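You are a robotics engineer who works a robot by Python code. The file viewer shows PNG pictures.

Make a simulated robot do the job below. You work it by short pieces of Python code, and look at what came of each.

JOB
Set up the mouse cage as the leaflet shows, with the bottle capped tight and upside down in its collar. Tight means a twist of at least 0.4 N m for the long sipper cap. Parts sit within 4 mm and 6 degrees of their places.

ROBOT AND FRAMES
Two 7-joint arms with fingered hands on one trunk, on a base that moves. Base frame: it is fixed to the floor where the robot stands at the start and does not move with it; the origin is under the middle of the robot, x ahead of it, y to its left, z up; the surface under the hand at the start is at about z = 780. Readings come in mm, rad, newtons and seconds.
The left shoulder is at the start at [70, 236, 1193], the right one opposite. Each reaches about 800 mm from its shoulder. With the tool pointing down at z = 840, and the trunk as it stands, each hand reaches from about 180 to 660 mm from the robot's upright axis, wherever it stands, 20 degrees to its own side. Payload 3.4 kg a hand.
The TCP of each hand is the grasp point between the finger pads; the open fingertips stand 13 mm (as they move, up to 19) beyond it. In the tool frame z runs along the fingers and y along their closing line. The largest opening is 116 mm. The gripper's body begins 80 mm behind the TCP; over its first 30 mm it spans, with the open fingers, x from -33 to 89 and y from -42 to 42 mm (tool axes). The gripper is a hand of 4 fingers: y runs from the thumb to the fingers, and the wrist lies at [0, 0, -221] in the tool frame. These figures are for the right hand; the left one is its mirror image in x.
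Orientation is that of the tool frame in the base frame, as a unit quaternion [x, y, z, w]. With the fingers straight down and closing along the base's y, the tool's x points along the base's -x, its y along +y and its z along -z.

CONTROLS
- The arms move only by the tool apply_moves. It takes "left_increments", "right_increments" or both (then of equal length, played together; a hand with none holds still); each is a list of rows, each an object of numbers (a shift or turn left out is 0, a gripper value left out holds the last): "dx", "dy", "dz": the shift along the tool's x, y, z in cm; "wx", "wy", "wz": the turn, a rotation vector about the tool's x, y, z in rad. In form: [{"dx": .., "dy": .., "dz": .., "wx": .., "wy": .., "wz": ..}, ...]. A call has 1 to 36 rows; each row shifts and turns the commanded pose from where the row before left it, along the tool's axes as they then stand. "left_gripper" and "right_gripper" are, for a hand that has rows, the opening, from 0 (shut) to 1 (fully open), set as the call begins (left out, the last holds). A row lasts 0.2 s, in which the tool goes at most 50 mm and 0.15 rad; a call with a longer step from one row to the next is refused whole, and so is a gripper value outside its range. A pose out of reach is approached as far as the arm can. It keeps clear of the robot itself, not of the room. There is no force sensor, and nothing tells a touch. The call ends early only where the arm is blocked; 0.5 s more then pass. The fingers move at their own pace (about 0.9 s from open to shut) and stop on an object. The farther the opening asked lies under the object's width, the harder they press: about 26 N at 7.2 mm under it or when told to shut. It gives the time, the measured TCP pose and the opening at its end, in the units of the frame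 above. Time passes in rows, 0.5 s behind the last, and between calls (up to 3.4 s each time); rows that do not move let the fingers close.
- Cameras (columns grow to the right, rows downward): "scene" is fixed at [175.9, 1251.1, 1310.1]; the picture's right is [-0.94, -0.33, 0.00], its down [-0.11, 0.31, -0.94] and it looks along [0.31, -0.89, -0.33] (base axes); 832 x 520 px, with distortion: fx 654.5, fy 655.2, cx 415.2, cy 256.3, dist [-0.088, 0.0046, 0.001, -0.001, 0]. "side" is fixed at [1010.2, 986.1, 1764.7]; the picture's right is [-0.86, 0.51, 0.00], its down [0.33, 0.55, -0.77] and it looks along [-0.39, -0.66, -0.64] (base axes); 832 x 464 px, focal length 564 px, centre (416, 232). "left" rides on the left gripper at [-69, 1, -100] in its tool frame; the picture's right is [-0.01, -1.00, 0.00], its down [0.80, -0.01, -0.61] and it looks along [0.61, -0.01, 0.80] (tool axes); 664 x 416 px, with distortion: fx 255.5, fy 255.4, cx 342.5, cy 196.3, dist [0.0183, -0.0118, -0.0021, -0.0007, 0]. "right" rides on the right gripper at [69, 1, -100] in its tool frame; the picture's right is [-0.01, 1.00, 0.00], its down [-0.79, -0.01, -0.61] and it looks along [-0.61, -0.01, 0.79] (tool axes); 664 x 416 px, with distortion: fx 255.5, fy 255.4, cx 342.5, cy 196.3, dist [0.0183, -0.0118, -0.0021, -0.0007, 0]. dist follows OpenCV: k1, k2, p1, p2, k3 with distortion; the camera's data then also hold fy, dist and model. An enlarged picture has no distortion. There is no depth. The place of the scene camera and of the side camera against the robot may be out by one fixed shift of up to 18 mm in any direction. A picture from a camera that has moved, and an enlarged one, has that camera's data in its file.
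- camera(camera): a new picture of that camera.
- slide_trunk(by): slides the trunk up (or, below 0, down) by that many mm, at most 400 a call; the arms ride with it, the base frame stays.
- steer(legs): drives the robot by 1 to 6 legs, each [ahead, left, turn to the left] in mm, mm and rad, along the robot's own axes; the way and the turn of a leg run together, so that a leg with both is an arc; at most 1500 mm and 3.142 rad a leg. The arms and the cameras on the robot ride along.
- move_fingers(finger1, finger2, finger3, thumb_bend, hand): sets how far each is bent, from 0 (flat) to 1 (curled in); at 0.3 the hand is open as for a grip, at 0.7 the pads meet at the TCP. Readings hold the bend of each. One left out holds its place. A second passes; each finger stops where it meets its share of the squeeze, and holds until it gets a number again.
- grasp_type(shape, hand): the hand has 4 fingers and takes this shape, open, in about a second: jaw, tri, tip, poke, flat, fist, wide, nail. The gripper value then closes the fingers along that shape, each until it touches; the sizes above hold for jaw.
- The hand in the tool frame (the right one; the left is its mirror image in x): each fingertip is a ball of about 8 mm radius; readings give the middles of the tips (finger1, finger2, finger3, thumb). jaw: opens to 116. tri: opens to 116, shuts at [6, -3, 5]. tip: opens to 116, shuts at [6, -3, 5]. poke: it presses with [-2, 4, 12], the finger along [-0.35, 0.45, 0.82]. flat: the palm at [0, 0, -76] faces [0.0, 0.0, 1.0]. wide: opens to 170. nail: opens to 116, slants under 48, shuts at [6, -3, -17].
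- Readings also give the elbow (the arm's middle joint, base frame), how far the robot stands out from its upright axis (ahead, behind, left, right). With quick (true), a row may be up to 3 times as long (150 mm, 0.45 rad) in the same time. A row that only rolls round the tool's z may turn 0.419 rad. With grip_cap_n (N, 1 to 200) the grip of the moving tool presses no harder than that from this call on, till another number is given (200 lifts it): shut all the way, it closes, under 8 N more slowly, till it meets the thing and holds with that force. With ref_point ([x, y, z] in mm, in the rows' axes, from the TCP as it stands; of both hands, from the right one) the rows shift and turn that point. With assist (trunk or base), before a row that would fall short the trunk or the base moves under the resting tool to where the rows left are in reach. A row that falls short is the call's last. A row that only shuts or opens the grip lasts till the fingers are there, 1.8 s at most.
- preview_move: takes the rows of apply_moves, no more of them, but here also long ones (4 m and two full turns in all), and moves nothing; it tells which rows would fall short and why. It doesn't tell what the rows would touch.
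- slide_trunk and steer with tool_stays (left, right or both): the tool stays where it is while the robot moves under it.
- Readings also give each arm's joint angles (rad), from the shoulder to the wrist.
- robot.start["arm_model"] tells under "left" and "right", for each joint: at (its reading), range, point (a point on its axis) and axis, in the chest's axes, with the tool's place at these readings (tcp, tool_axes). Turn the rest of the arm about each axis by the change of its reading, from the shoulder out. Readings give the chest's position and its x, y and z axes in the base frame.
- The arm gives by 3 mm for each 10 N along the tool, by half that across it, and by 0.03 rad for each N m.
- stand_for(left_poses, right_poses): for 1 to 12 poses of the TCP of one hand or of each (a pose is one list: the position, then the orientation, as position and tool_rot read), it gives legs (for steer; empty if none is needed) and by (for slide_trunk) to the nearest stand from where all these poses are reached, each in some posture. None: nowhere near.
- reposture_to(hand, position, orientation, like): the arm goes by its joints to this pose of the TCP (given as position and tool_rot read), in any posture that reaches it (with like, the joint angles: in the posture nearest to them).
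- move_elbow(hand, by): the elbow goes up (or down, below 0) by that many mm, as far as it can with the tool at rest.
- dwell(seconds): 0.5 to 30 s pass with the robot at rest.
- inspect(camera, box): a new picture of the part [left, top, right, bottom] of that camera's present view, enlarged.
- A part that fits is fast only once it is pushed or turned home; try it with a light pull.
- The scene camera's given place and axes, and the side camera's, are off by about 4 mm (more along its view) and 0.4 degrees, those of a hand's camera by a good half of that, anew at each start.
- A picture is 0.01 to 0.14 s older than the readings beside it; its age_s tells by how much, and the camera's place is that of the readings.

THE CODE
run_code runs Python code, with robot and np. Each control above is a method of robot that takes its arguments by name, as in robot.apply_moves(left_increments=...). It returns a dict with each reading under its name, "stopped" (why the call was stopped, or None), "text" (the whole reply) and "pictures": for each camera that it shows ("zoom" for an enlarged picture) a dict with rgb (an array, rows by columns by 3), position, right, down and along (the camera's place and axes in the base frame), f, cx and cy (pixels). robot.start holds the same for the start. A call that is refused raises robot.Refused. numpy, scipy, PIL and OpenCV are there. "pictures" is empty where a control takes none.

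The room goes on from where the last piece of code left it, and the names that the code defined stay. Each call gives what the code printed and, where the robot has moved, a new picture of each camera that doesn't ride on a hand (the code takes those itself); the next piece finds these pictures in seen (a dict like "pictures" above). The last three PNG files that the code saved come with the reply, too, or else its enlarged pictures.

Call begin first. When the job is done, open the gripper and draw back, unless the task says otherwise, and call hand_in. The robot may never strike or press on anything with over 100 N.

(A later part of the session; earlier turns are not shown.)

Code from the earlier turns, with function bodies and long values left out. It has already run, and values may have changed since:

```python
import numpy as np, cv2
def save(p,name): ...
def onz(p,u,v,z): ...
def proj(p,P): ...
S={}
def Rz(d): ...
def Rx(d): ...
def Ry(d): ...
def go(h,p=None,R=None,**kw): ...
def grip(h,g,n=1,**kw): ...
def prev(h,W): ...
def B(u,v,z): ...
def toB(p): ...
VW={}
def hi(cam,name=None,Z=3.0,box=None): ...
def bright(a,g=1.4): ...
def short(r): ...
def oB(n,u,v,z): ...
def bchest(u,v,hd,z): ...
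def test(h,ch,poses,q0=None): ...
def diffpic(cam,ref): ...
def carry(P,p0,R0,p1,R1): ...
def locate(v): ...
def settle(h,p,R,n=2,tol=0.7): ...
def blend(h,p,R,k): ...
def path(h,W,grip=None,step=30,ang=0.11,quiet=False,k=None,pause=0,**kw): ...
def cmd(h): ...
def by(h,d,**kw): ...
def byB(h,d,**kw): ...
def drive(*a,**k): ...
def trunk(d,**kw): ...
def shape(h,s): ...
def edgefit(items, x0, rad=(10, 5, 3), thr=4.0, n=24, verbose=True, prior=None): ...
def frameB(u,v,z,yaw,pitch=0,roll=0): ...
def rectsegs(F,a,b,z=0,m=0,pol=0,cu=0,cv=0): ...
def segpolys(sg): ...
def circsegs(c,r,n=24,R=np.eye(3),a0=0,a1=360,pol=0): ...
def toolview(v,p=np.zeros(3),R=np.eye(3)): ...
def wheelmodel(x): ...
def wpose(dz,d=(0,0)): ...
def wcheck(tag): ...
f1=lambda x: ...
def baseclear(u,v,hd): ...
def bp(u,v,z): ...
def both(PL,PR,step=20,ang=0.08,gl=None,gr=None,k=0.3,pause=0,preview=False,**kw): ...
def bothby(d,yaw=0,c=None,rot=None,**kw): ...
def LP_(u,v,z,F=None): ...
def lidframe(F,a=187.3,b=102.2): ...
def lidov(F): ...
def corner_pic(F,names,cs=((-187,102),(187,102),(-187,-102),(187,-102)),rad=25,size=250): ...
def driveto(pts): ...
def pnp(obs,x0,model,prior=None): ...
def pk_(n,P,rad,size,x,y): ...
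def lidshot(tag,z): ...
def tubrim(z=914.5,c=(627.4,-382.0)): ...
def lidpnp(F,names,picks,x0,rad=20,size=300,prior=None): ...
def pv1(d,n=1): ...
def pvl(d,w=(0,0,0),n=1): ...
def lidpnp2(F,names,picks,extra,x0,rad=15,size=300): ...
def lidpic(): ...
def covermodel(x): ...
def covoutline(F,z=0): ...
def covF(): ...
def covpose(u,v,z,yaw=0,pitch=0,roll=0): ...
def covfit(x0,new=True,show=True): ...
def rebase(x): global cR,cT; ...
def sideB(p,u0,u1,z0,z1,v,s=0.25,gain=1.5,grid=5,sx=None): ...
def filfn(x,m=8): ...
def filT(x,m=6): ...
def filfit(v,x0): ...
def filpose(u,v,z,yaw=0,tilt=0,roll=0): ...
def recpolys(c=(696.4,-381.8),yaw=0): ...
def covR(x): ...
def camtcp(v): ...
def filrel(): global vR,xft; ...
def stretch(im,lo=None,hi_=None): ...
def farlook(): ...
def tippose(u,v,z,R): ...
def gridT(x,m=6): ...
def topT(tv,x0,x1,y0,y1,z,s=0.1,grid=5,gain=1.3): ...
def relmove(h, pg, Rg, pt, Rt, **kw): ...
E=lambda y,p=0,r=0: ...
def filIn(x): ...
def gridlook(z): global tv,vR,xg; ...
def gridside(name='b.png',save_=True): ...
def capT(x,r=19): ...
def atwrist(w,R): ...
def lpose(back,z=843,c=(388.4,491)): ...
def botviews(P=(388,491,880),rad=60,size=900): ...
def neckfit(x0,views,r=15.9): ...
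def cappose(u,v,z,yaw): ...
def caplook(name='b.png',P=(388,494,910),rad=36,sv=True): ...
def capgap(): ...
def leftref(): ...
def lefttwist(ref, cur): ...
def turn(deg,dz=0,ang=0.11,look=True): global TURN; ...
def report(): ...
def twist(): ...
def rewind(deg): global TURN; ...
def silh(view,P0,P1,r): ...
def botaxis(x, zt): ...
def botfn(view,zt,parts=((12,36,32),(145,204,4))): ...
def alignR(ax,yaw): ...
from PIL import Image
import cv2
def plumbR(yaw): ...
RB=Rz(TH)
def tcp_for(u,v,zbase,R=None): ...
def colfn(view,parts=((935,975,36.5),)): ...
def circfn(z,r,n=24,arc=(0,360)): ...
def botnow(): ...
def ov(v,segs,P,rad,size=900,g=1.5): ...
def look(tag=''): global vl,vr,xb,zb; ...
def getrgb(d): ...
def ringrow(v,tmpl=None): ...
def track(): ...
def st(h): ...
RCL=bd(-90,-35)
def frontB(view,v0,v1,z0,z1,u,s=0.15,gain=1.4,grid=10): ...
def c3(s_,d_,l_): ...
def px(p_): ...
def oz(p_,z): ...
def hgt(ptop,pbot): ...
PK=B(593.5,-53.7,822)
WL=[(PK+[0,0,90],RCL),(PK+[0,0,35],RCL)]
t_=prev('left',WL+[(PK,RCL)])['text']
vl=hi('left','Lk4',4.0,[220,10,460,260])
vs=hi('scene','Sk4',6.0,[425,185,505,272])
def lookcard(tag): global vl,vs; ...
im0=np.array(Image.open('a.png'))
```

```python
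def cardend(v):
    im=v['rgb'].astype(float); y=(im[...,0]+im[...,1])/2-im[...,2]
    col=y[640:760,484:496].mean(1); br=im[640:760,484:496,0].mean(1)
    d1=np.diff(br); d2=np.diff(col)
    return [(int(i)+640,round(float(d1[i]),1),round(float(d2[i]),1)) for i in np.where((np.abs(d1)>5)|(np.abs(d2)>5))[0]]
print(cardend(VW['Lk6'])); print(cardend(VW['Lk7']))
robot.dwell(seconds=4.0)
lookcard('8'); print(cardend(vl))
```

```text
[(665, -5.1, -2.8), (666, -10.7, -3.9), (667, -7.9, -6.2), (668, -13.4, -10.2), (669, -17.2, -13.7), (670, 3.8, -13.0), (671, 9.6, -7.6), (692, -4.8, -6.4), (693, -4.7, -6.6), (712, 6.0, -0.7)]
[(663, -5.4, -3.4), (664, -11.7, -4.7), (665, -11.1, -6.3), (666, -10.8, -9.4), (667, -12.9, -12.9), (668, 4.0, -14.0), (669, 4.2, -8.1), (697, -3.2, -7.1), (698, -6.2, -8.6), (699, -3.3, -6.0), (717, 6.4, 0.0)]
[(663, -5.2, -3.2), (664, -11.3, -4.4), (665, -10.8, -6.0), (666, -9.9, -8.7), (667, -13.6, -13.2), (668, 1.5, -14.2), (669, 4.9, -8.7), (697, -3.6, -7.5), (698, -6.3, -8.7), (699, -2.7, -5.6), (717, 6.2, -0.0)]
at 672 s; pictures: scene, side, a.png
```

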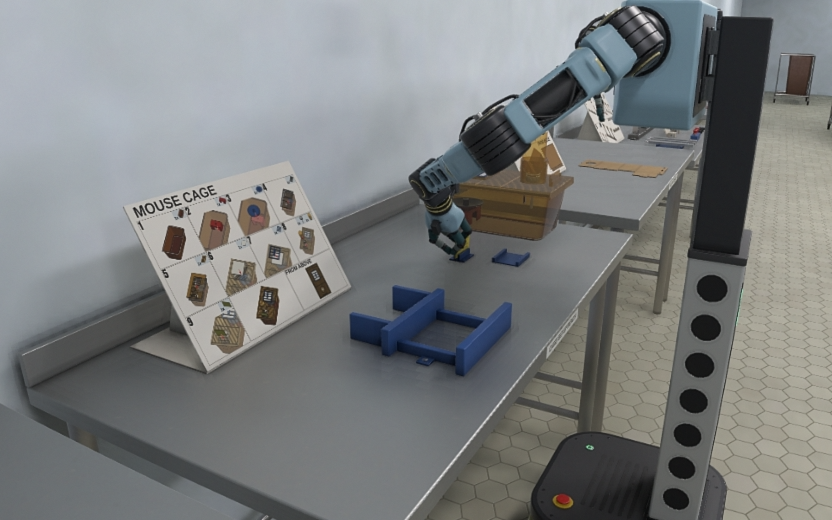

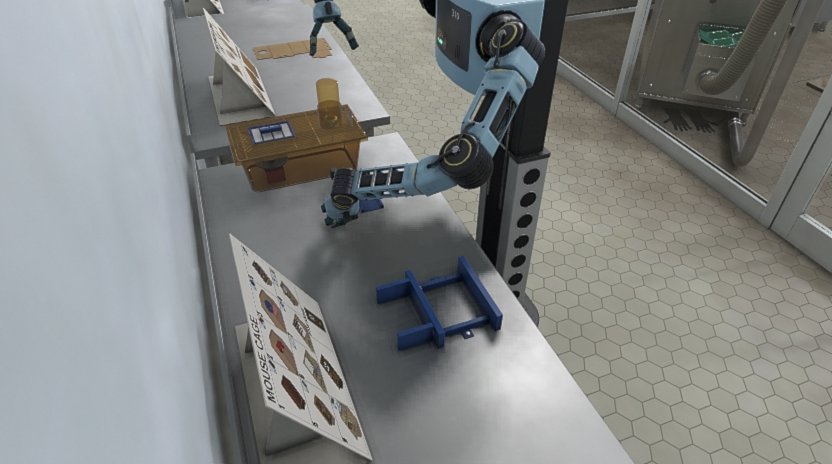

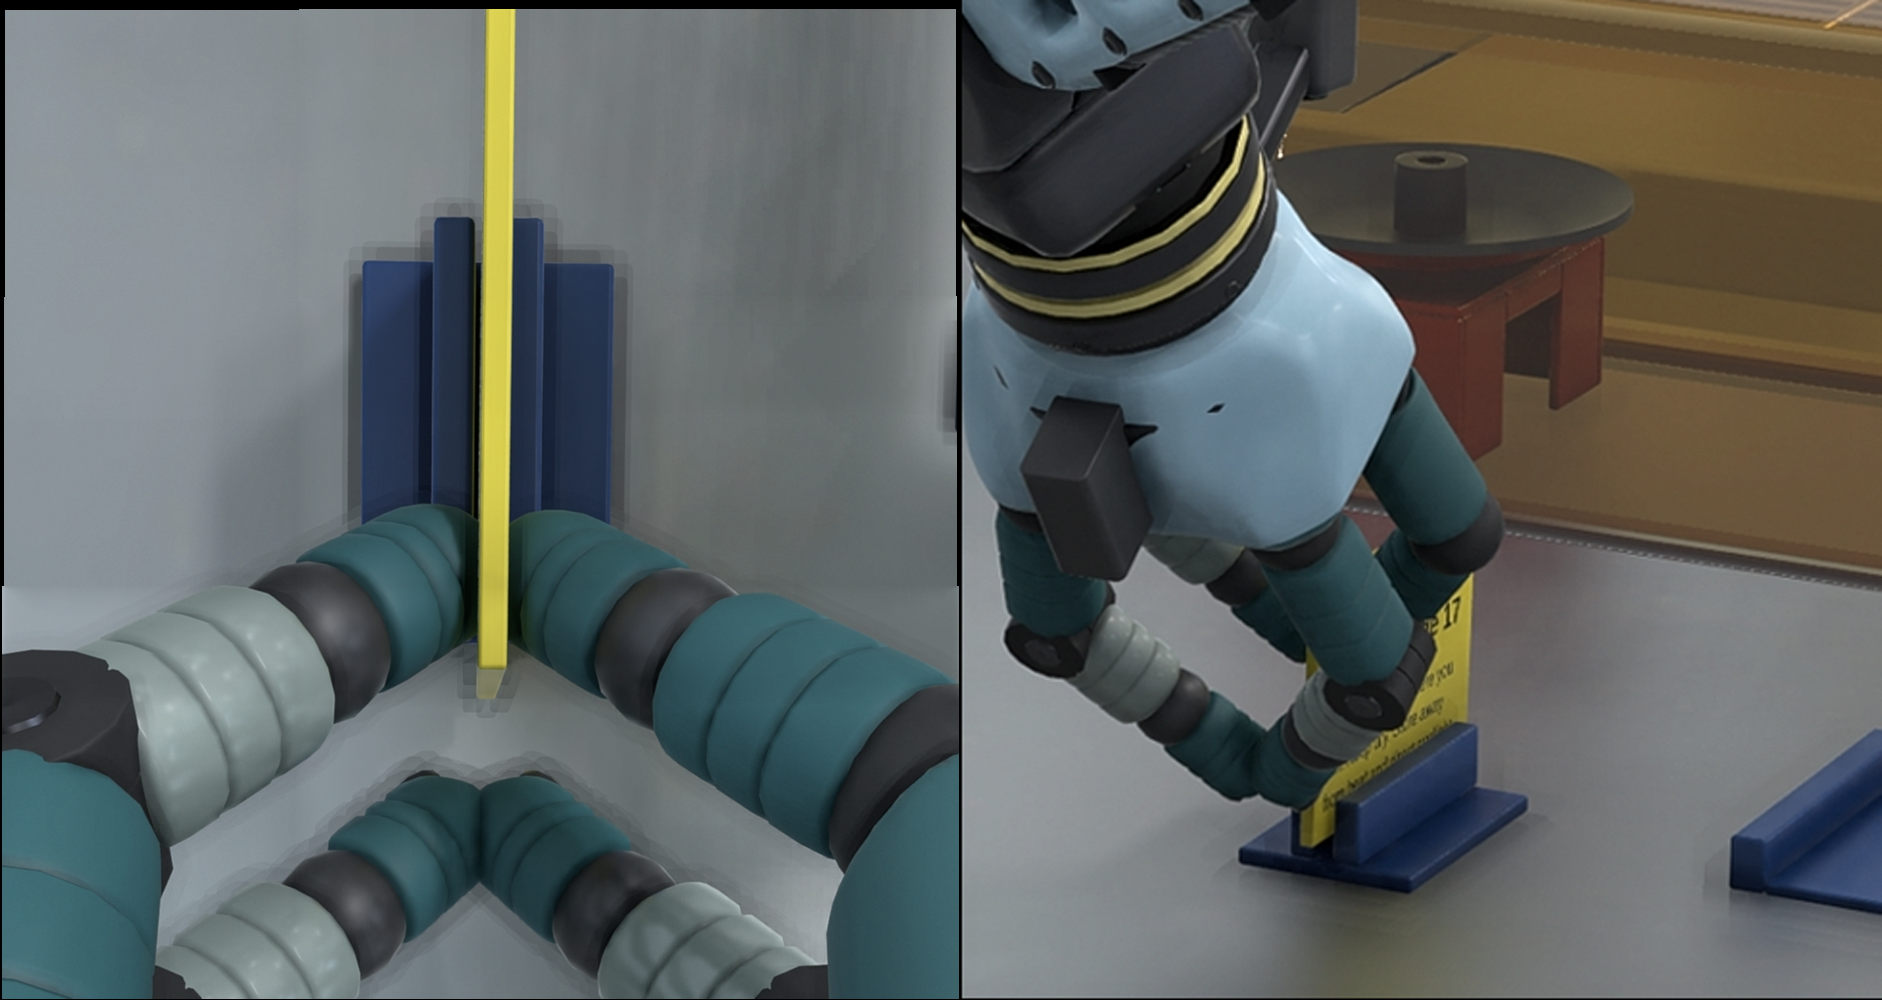

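```python
byB('left',(0.3,0,16),step=3,k=0)
byB('left',(0,0,20),step=5,k=0)
lookcard('9'); print(cardend(vl))
```

```text
left B [593.76 -51.95 843.3 ] errB [-0.47  1.79 -0.65] rot [ 0.16 -0.01  0.15] gap 0.0 q [ 0.83  0.66 -1.35  1.42 -1.56  0.86 -2.64] cz 1292.5
left B [593.49 -53.41 864.3 ] errB [-0.74  0.33  0.35] rot [ 0.16 -0.01  0.15] gap 0.0 q [ 0.85  0.69 -1.35  1.48 -1.57  0.89 -2.59] cz 1292.5
[(664, -8.8, -3.1), (665, -11.6, -4.9), (666, -8.8, -7.6), (667, -17.8, -11.8), (668, -13.2, -15.1), (669, 5.8, -12.9), (670, 2.8, -6.2), (696, -8.1, -8.6), (697, -13.2, -10.6), (698, -3.2, -6.9)]
at 675 s; pictures: scene, side, a.png
```

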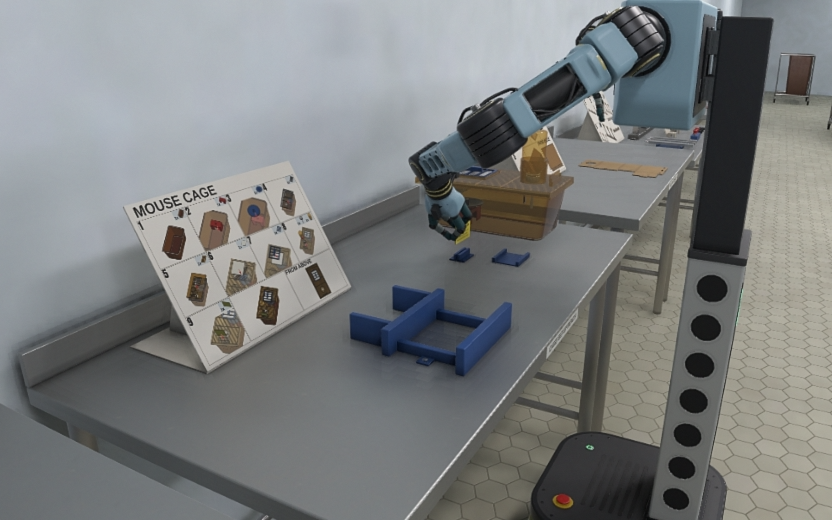

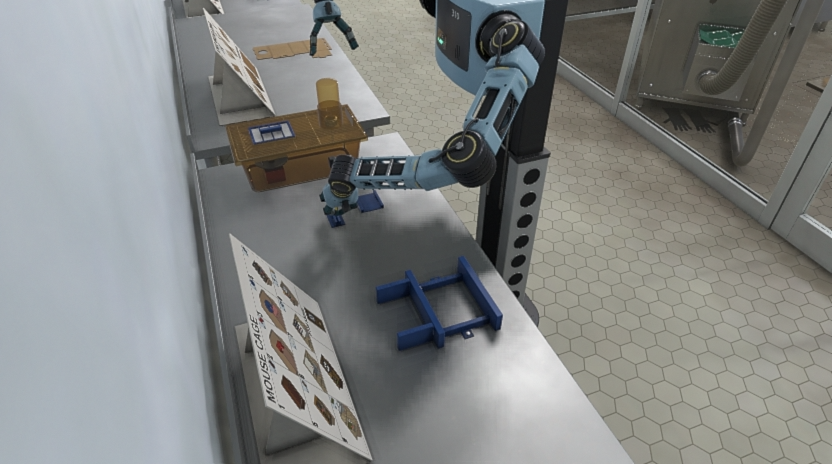

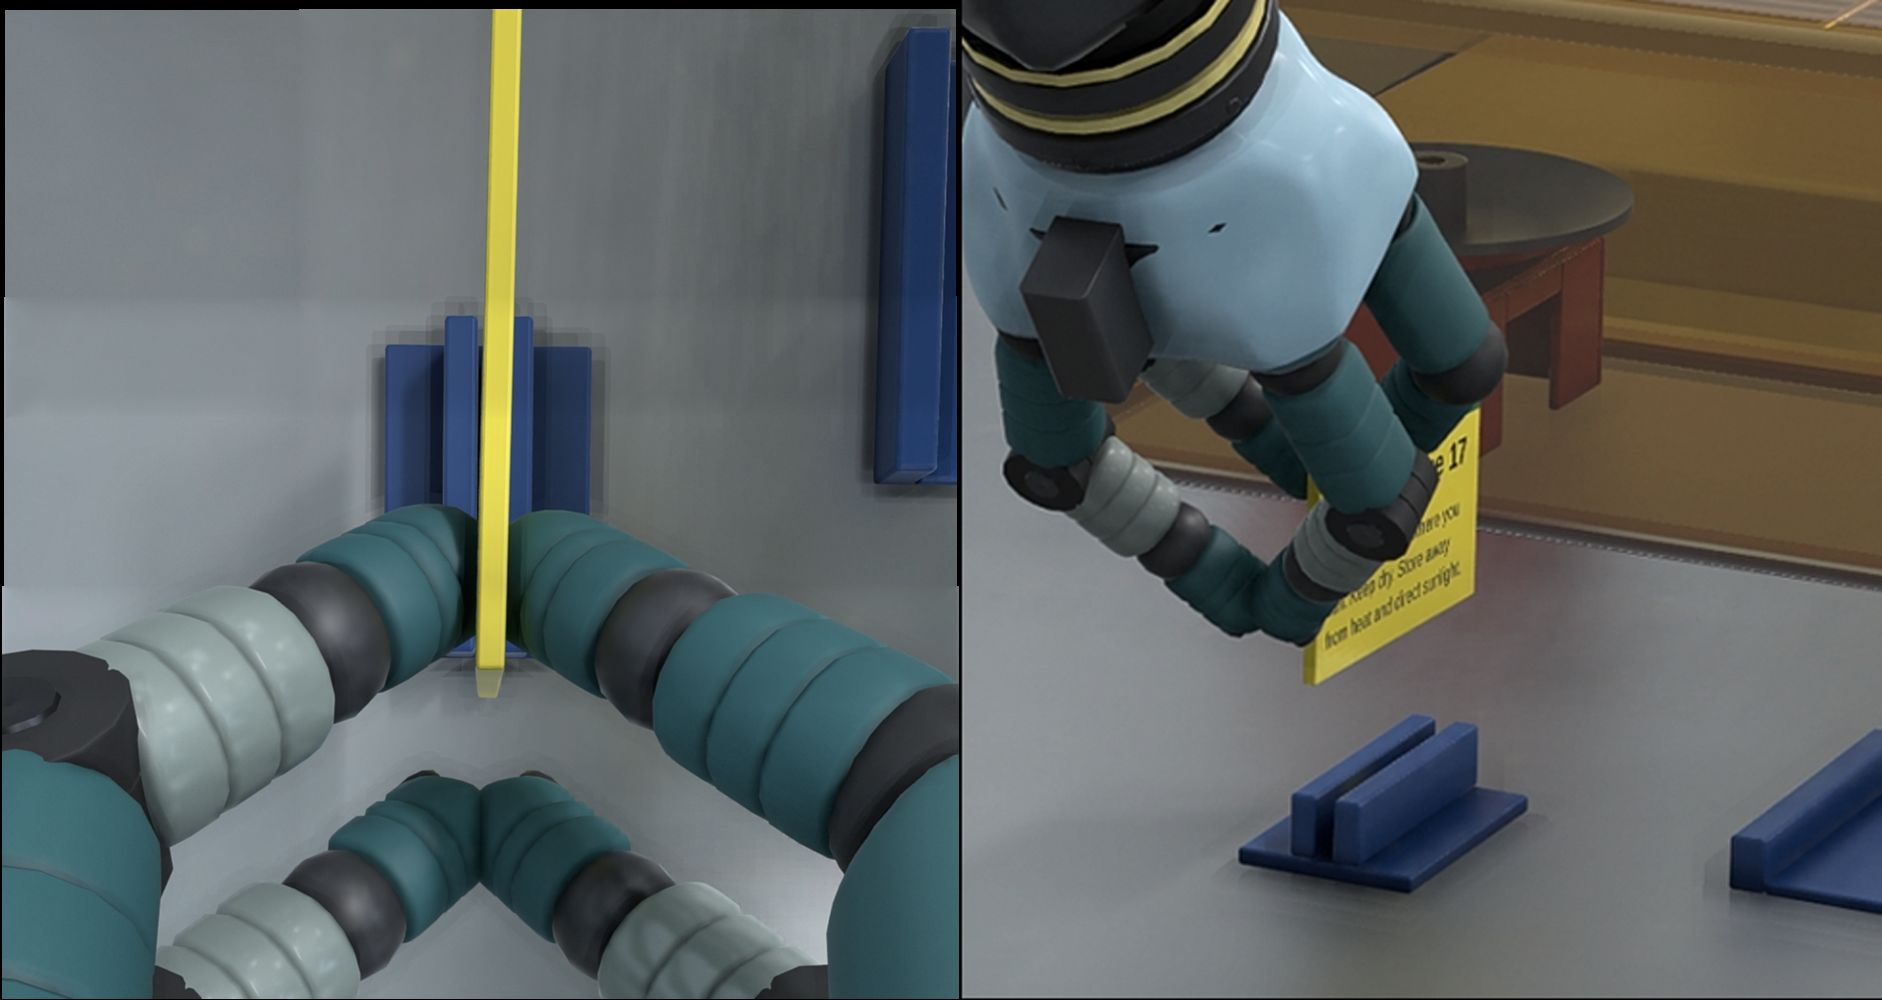

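```python
WL=[(B(594,-54,960),RCL),(B(520,-130,1010),RCL),(B(454,-220,1010),RCL),(B(454,-337,1004),RCL)]
t_=prev('left',WL)['text']
if t_.startswith('every'): path('left',WL,step=16,k=0)
vl=hi('left','Lk10',4.0,[220,0,460,250]); print(cardend(vl))
vr=hi('right','Rk10',3.0)
Image.fromarray(bright(vl['rgb'],1.3)).save('a.png'); save(vr,'b.png')
```

```text
every row is in reach
left fingertips at the last pose, as now bent (base frame): [[398.0, -421.0, 1012.0], [403.0, -391.0, 990.0], [392.0, -389.0, 990.0], [385.0, -418.0, 1011.0]]
left B [ 453.15 -337.02 1004.2 ] errB [-0.85 -0.02  0.2 ] rot [ 0.02 -0.13 -0.01] gap 0.0 q [ 1.06  0.05 -1.48  1.72 -2.1   1.08 -1.51] cz 1292.5
[(661, -10.2, -3.7), (662, -10.8, -5.4), (663, -11.5, -9.2), (664, -21.1, -13.2), (665, -13.2, -15.9), (666, 1.8, -12.9), (667, 1.1, -6.0), (702, 5.9, 3.1), (704, -6.0, 3.6), (705, -7.2, 3.0), (708, -3.2, -5.6), (711, 3.2, 6.5)]
at 682 s; pictures: scene, side, a.png, b.png
```

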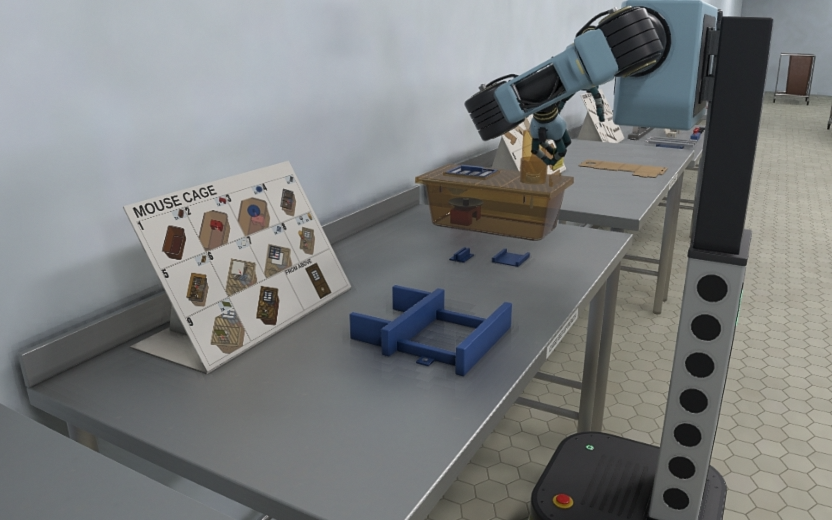

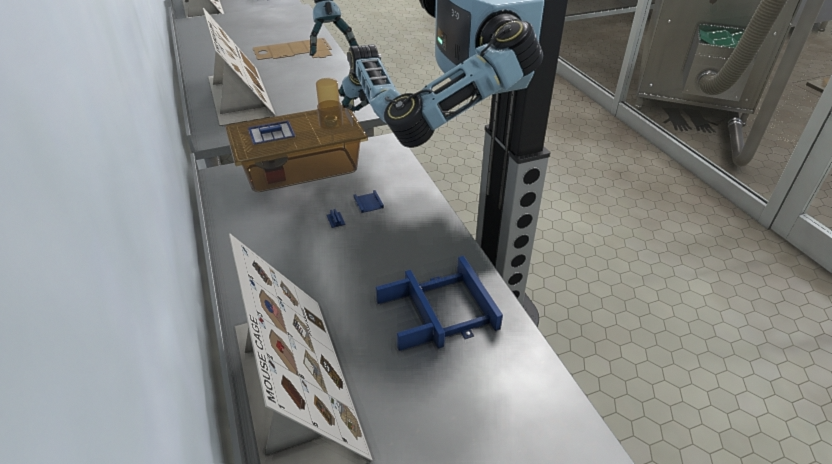

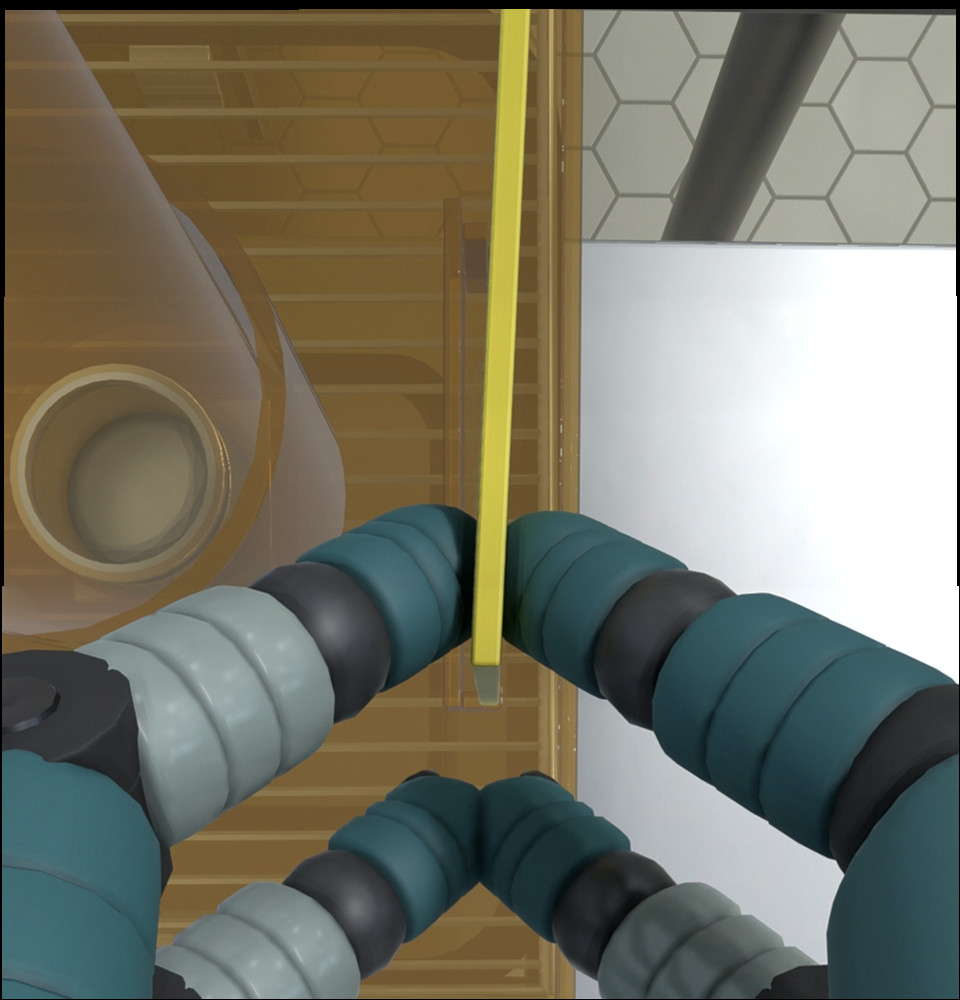

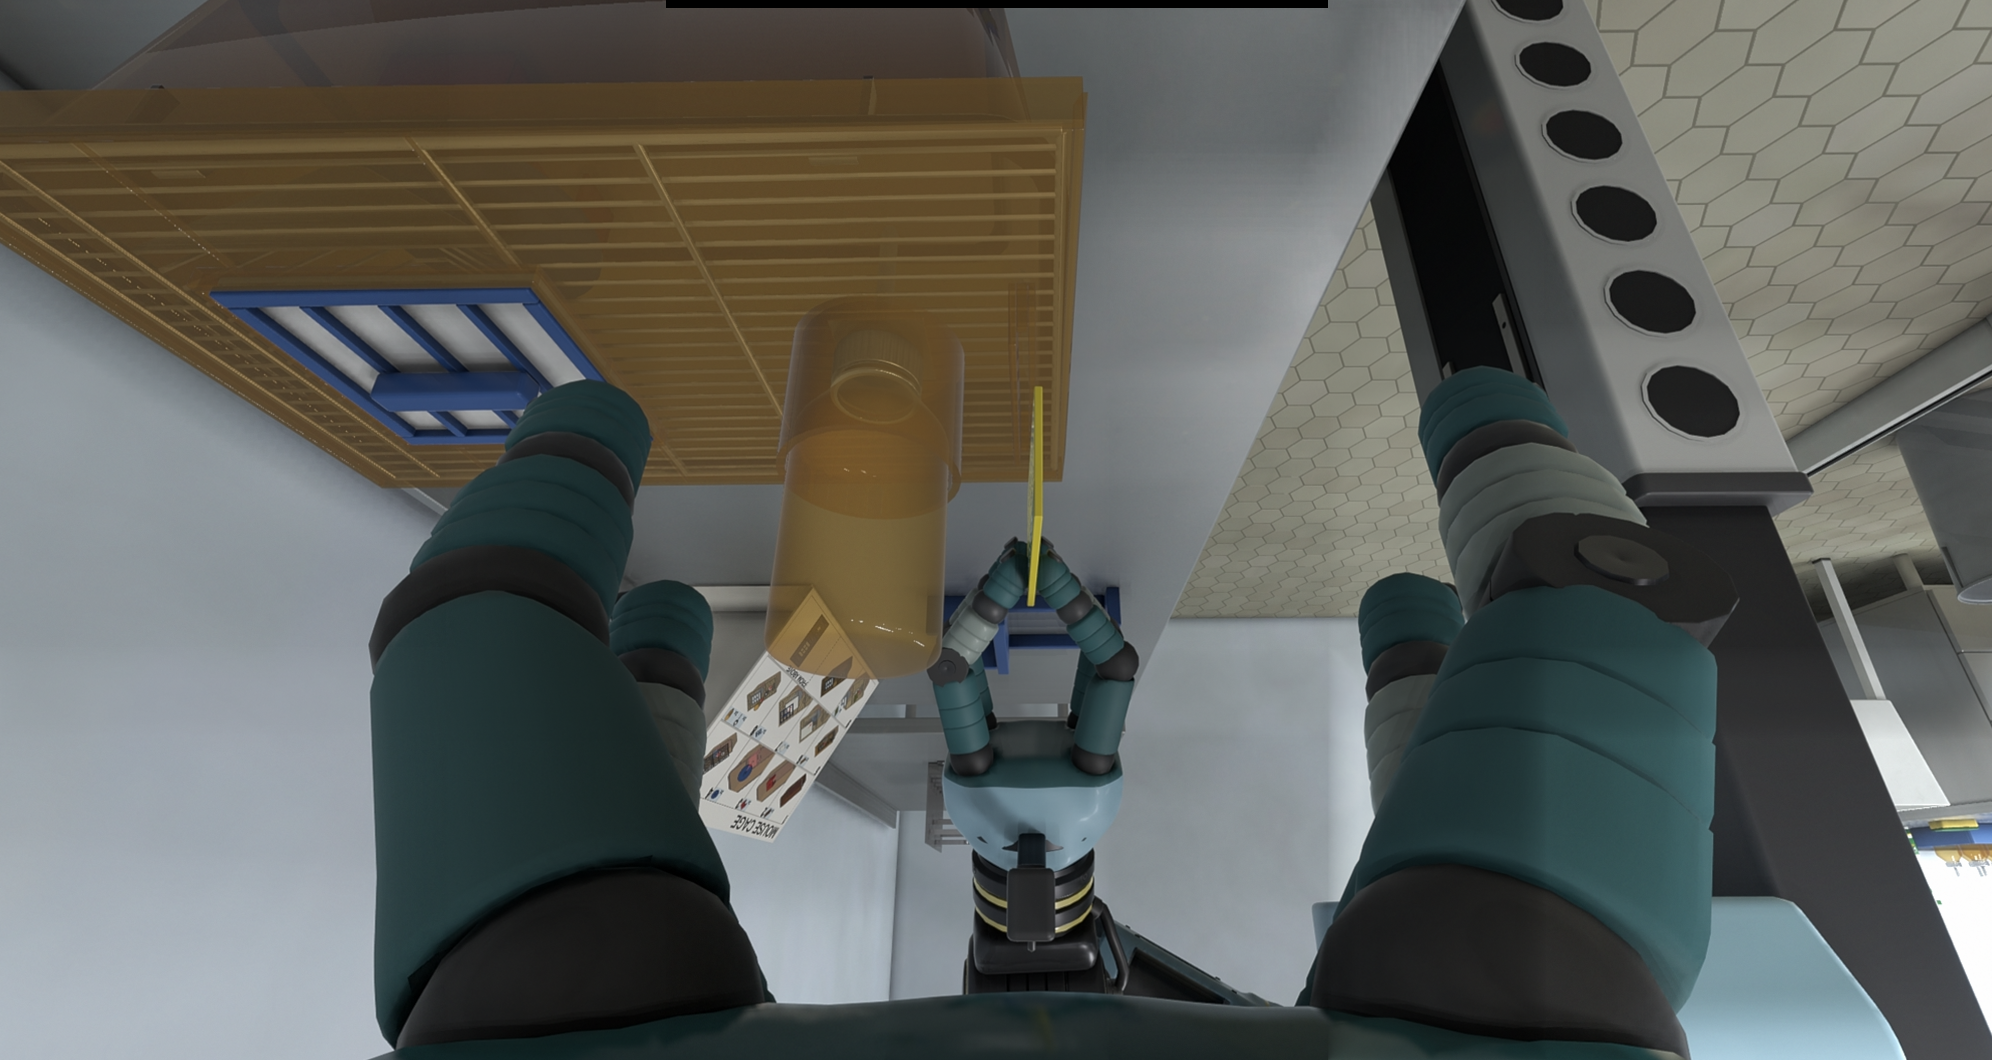

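```python
vl6=hi('left','Lk11',6.0,[305,0,375,190])
c_=stretch(vl6['rgb'],None,None) if False else bright(vl6['rgb'],1.5)
top=cv2.resize(vl6['rgb'][270:480,90:330],None,fx=4,fy=4,interpolation=cv2.INTER_CUBIC)
bot=cv2.resize(vl6['rgb'][900:1110,90:330],None,fx=4,fy=4,interpolation=cv2.INTER_CUBIC)
def st2(im,lo=25,hi_=170): return np.clip((im.astype(float)-lo)/(hi_-lo)*255,0,255).astype(np.uint8)
Image.fromarray(np.hstack([st2(top),st2(bot)])).save('a.png')
vr6=hi('right','Rk11',6.0,[315,85,375,210])
Image.fromarray(cv2.resize(st2(vr6['rgb'],20,140),None,fx=2,fy=2,interpolation=cv2.INTER_CUBIC)).save('b.png')
print(toB(vl6['position']),toB(vr6['position']))
```

```text
[ 452.9  -337.06 1124.74] [ 452.94 -651.48 1139.94]
at 682 s; pictures: a.png, b.png
```

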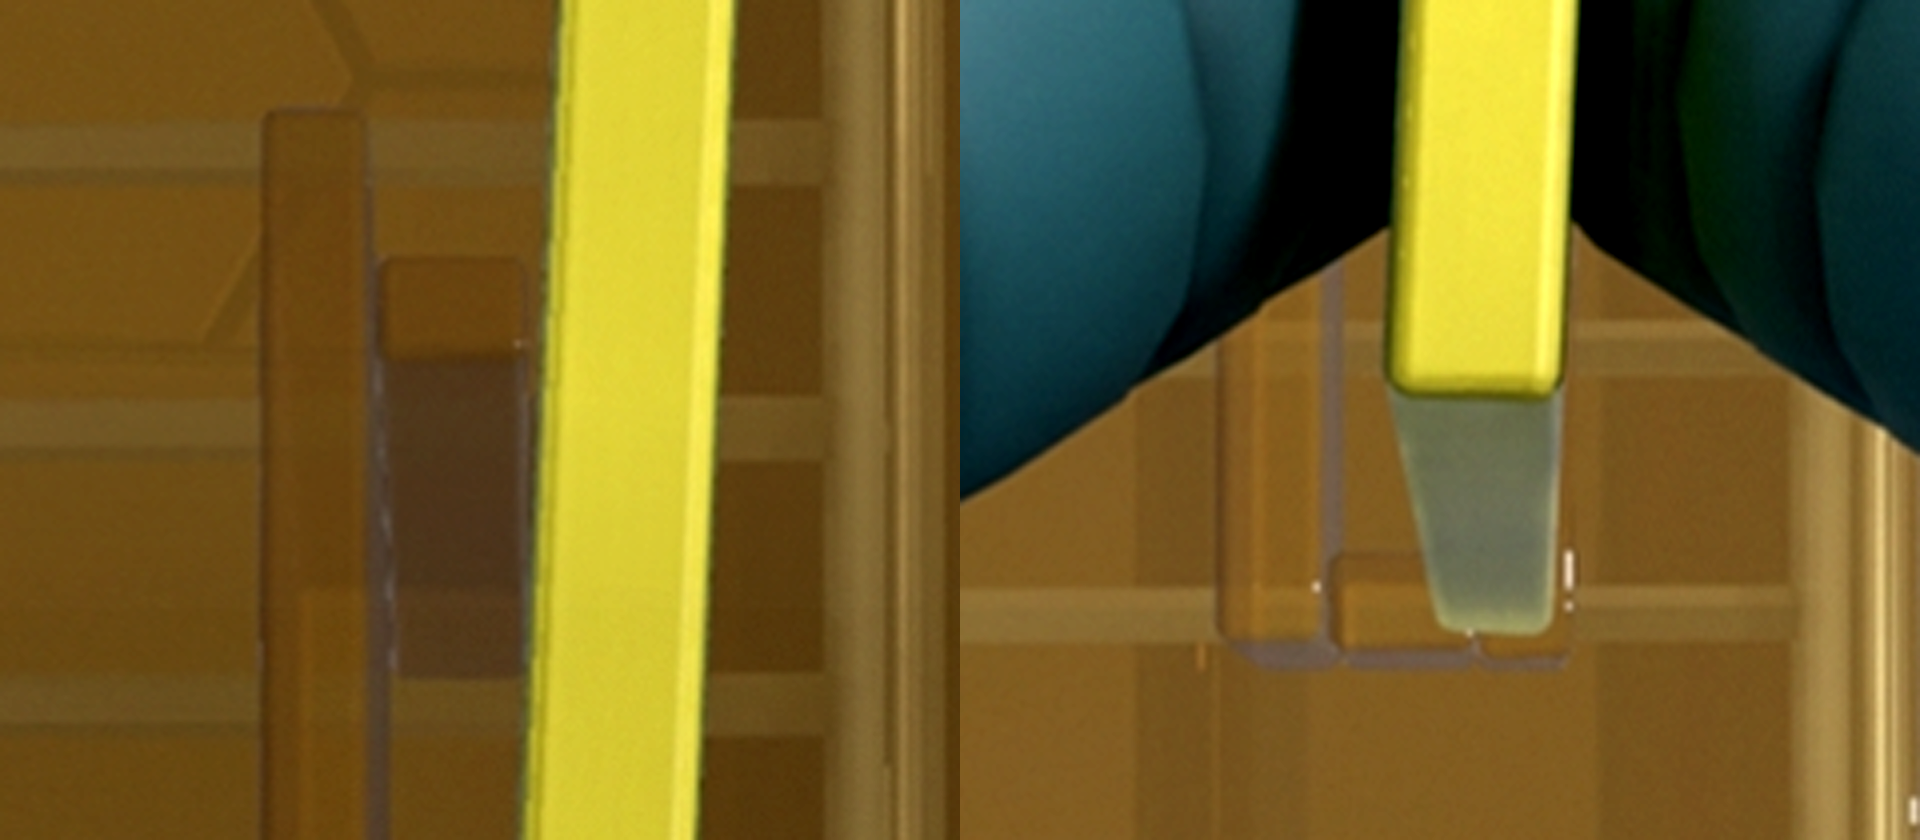

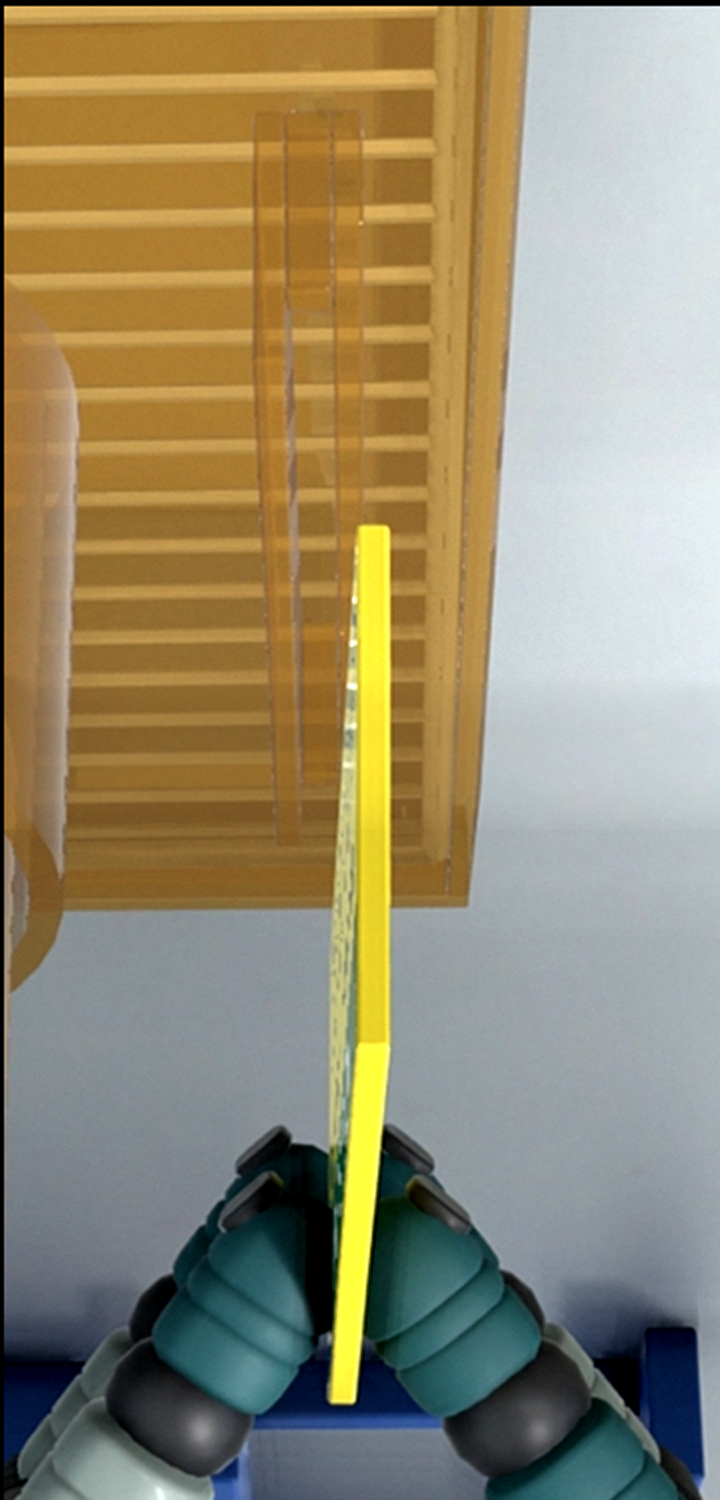

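```python
from scipy.optimize import least_squares
def Lt(x_,y_): return (x_/4+90-0.375,y_/4+270-0.375)
def Lb(x_,y_): return ((x_-960)/4+90-0.375,y_/4+900-0.375)
print('slot in left: -v inner',toB(onz(vl6,*Lt(452,358),942.5)),' +v inner',toB(onz(vl6,*Lb(1402,552),942.5)))
print('back wall: ',toB(onz(vl6,*Lt(315,110),950.8)),toB(onz(vl6,*Lb(1273,638),950.8)))
print('slot in right:',toB(onz(vr6,309/2,111/2,921.5)),toB(onz(vr6,320/2,785/2,942.5)),toB(onz(vr6,288/2,843/2,950.8)))
def cardpts(x_):
    Rc=Rz(x_[3])@Ry(x_[4])@Rx(x_[5]); c_=np.array(x_[:3])
    return {k_:RB@(c_+Rc@np.array(p_)) for k_,p_ in dict(tp=(0,38,56),bp=(0,38,0),tm=(0,-38,56),bm=(0,-38,0)).items()}
def pl(v_,A_,B_,p_):
    a_,b_=proj(v_,np.array([A_,B_])); d_=(b_-a_)/np.linalg.norm(b_-a_); e_=np.array(p_)-a_
    return d_[0]*e_[1]-d_[1]*e_[0]
def res(x_):
    P_=cardpts(x_); o_=[]
    o_+=list(proj(vl6,P_['tp'][None])[0]-Lb(1475,398)); o_+=list(proj(vl6,P_['bp'][None])[0]-Lb(1494,633))
    o_+=[pl(vl6,P_['tp'],P_['tm'],Lt(647,0)),pl(vl6,P_['tp'],P_['tm'],Lt(612,840))]
    off=RB@np.array([x_[6],0,x_[7]])
    for k_,p_ in (('bm',(374,526)),('tm',(373,1045)),('tp',(343,1402))): o_+=list(proj(vr6,(P_[k_]+off)[None])[0]-np.array(p_)/2)
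    o_+=[(x_[2]-(1004.2-39.2-0.8))*2]
    return np.array(o_)
so=least_squares(res,[453,-382,964,0,0,0,0,0]); print(so.x.round(2),so.fun.round(1))
print({k_:toB(p_).round(1) for k_,p_ in cardpts(so.x).items()})
```

```text
slot in left: -v inner [ 455.16 -423.66  942.5 ]  +v inner [ 455.13 -345.14  942.5 ]
back wall:  [ 458.88 -426.39  950.8 ] [ 458.66 -342.33  950.8 ]
slot in right: [ 456.16 -428.56  921.5 ] [ 456.24 -345.41  942.5 ] [ 459.96 -346.16  950.8 ]
[ 450.88 -379.96  964.22   -2.32    0.61    2.21    1.1    -1.95] [ 0.1  0.1  0.2  0.1 -0.3  0.5 -0.3 -1.6  0.4  0.7 -0.1  0.8  0. ]
{'tp': array([ 452.9, -344.2, 1021.6]), 'bp': array([ 452.4, -342. ,  965.7]), 'tm': array([ 449.8, -420.1, 1018.7]), 'bm': array([ 449.3, -417.9,  962.8])}
at 682 s; pictures: none, as the robot has not moved
```

```python
def cardcorr(x_,target,step=3):
    Rc=RB@Rz(x_[3])@Ry(x_[4])@Rx(x_[5])@RB.T
    pc,Rcm=cmd('left'); pm=camtcp(vl6)[0]
    c_=B(*x_[:3]); pn=B(*target)+Rc.T@(pm-c_)
    return go('left',pc+(pn-pm),Rc.T@Rcm,step=step,ang=0.015,k=0)
cardcorr(so.x,(454.0,-384.4,955))
def lk(tag):
    global vl6,vr6
    vl6=hi('left','Lk'+tag,6.0,[305,0,375,190])
    top=cv2.resize(vl6['rgb'][180:390,90:330],None,fx=4,fy=4,interpolation=cv2.INTER_CUBIC)
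    bot=cv2.resize(vl6['rgb'][900:1110,90:330],None,fx=4,fy=4,interpolation=cv2.INTER_CUBIC)
    Image.fromarray(np.hstack([st2(top),st2(bot)])).save('a.png')
    vr6=hi('right','Rk'+tag,6.0,[315,85,375,210])
    Image.fromarray(cv2.resize(st2(vr6['rgb'],20,140),None,fx=2,fy=2,interpolation=cv2.INTER_CUBIC)).save('b.png')
lk('12')
```

```text
left B [ 454.98 -339.56  992.9 ] errB [ 0.04  0.34 -0.17] rot [-0.1   0.    0.12] gap 0.0 q [ 1.03  0.06 -1.5   1.73 -2.18  1.03 -1.46] cz 1292.5
at 683 s; pictures: scene, side, a.png, b.png
```

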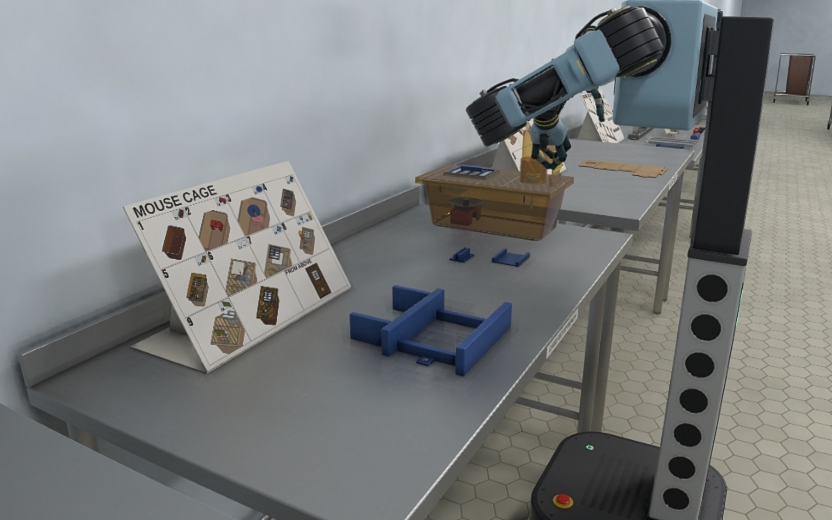

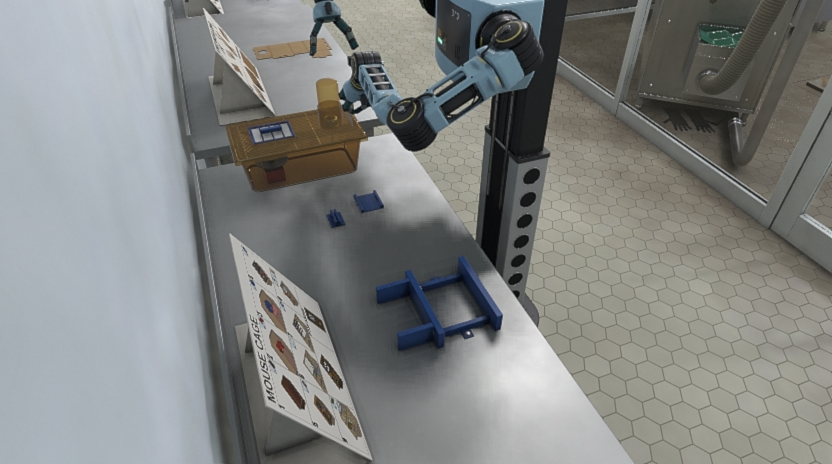

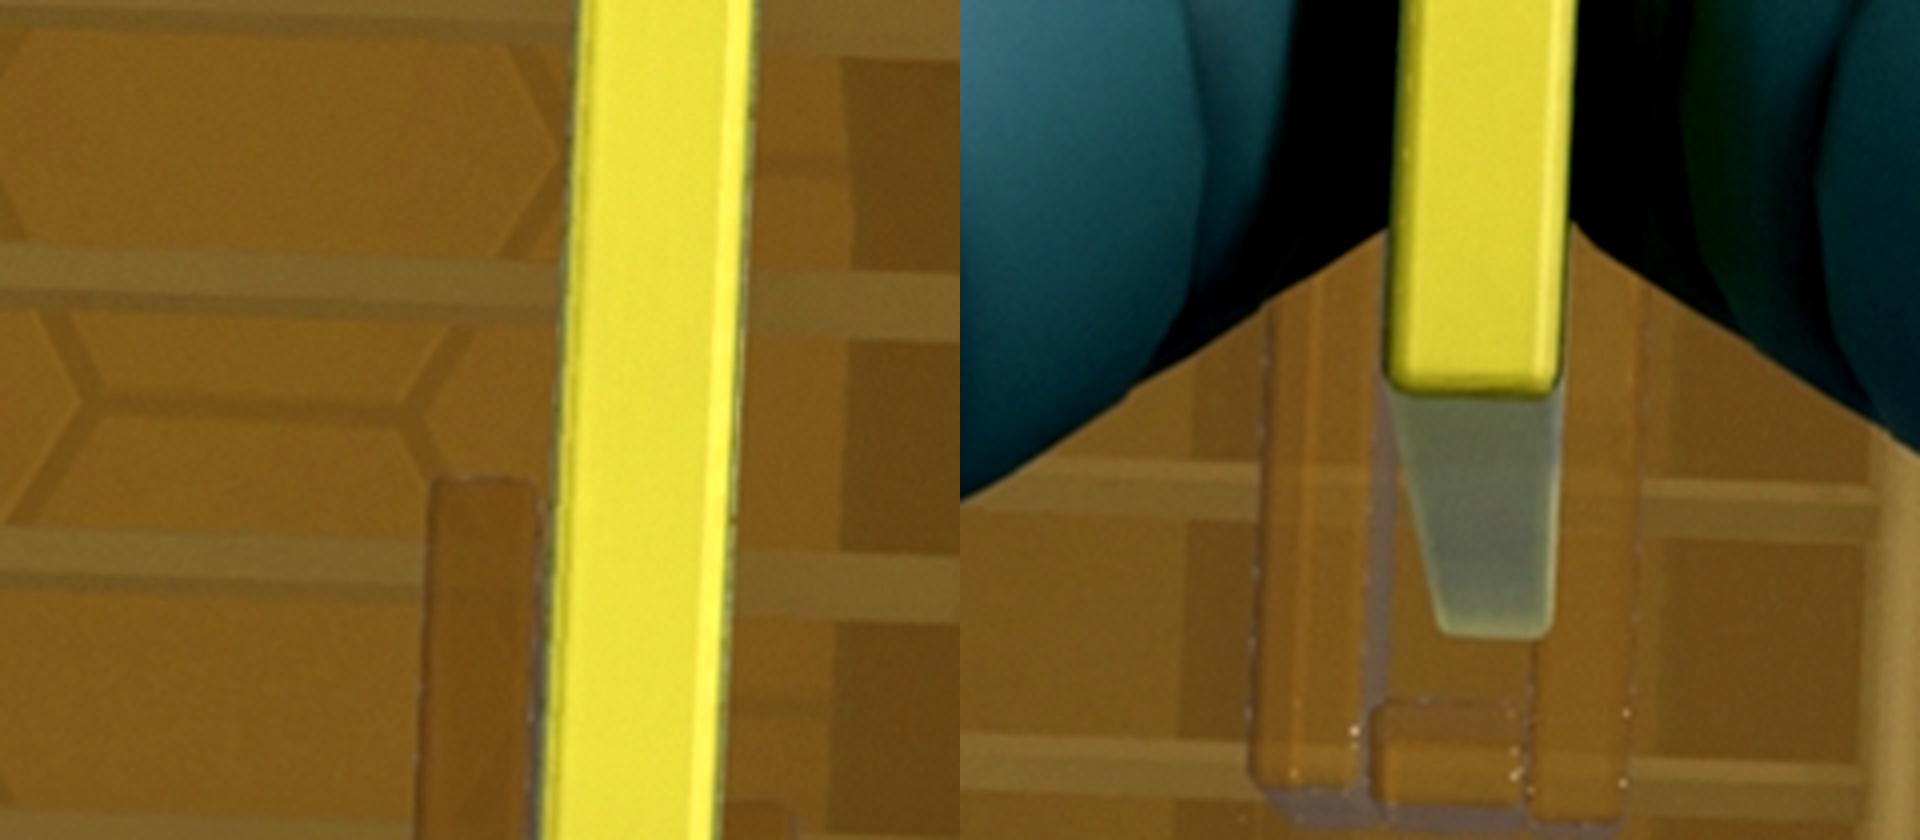

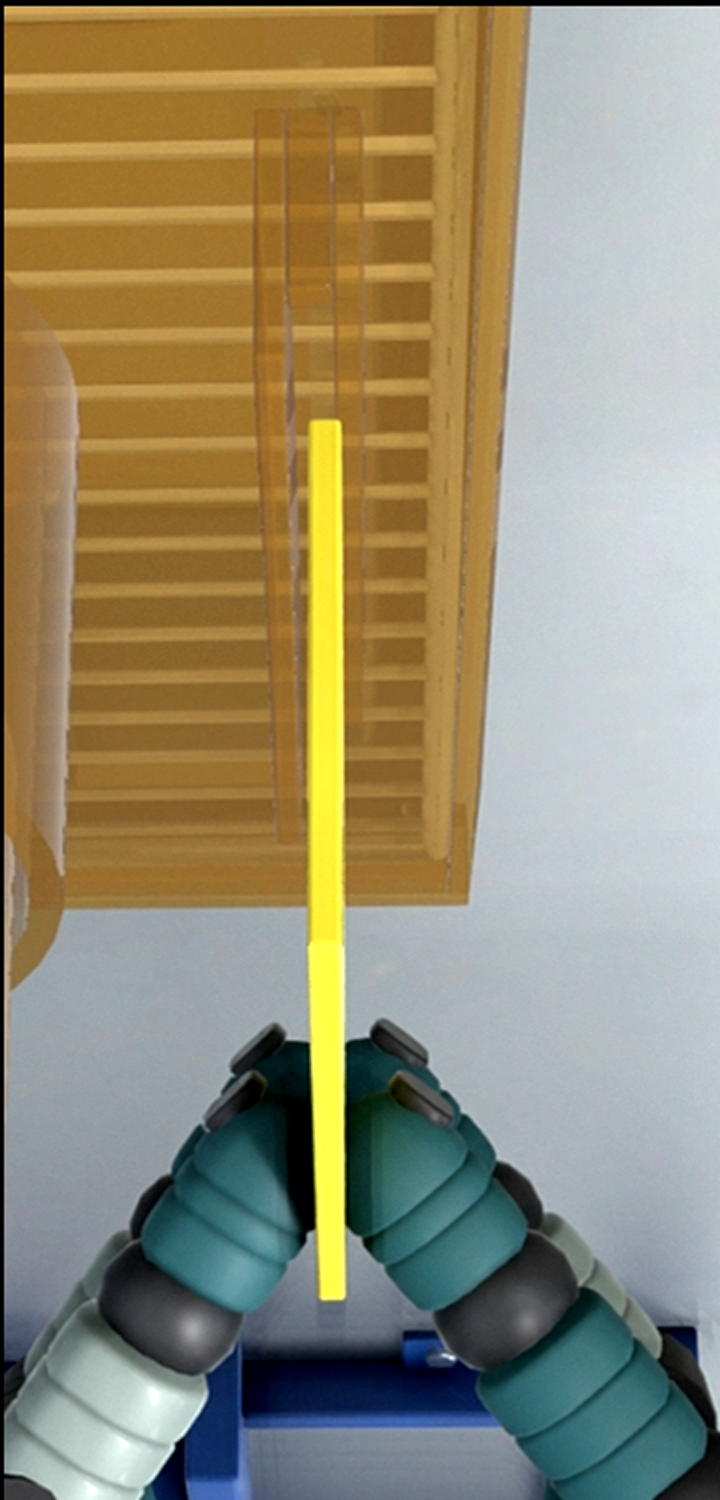

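```python
byB('left',(0.3,0.4,-7),step=3,k=0)
byB('left',(1.1,0,-2),step=1.5,k=0)
lk('13')
```

```text
left B [ 455.14 -339.33  986.4 ] errB [-0.1   0.17  0.33] rot [-0.14 -0.1   0.07] gap 0.0 q [ 1.02  0.06 -1.51  1.72 -2.19  1.01 -1.47] cz 1292.5
left B [ 454.91 -339.17  983.5 ] errB [-1.42  0.34 -0.57] rot [-0.14 -0.1   0.07] gap 0.0 q [ 1.01  0.06 -1.52  1.71 -2.19  1.01 -1.47] cz 1292.5
at 685 s; pictures: scene, side, a.png, b.png
```

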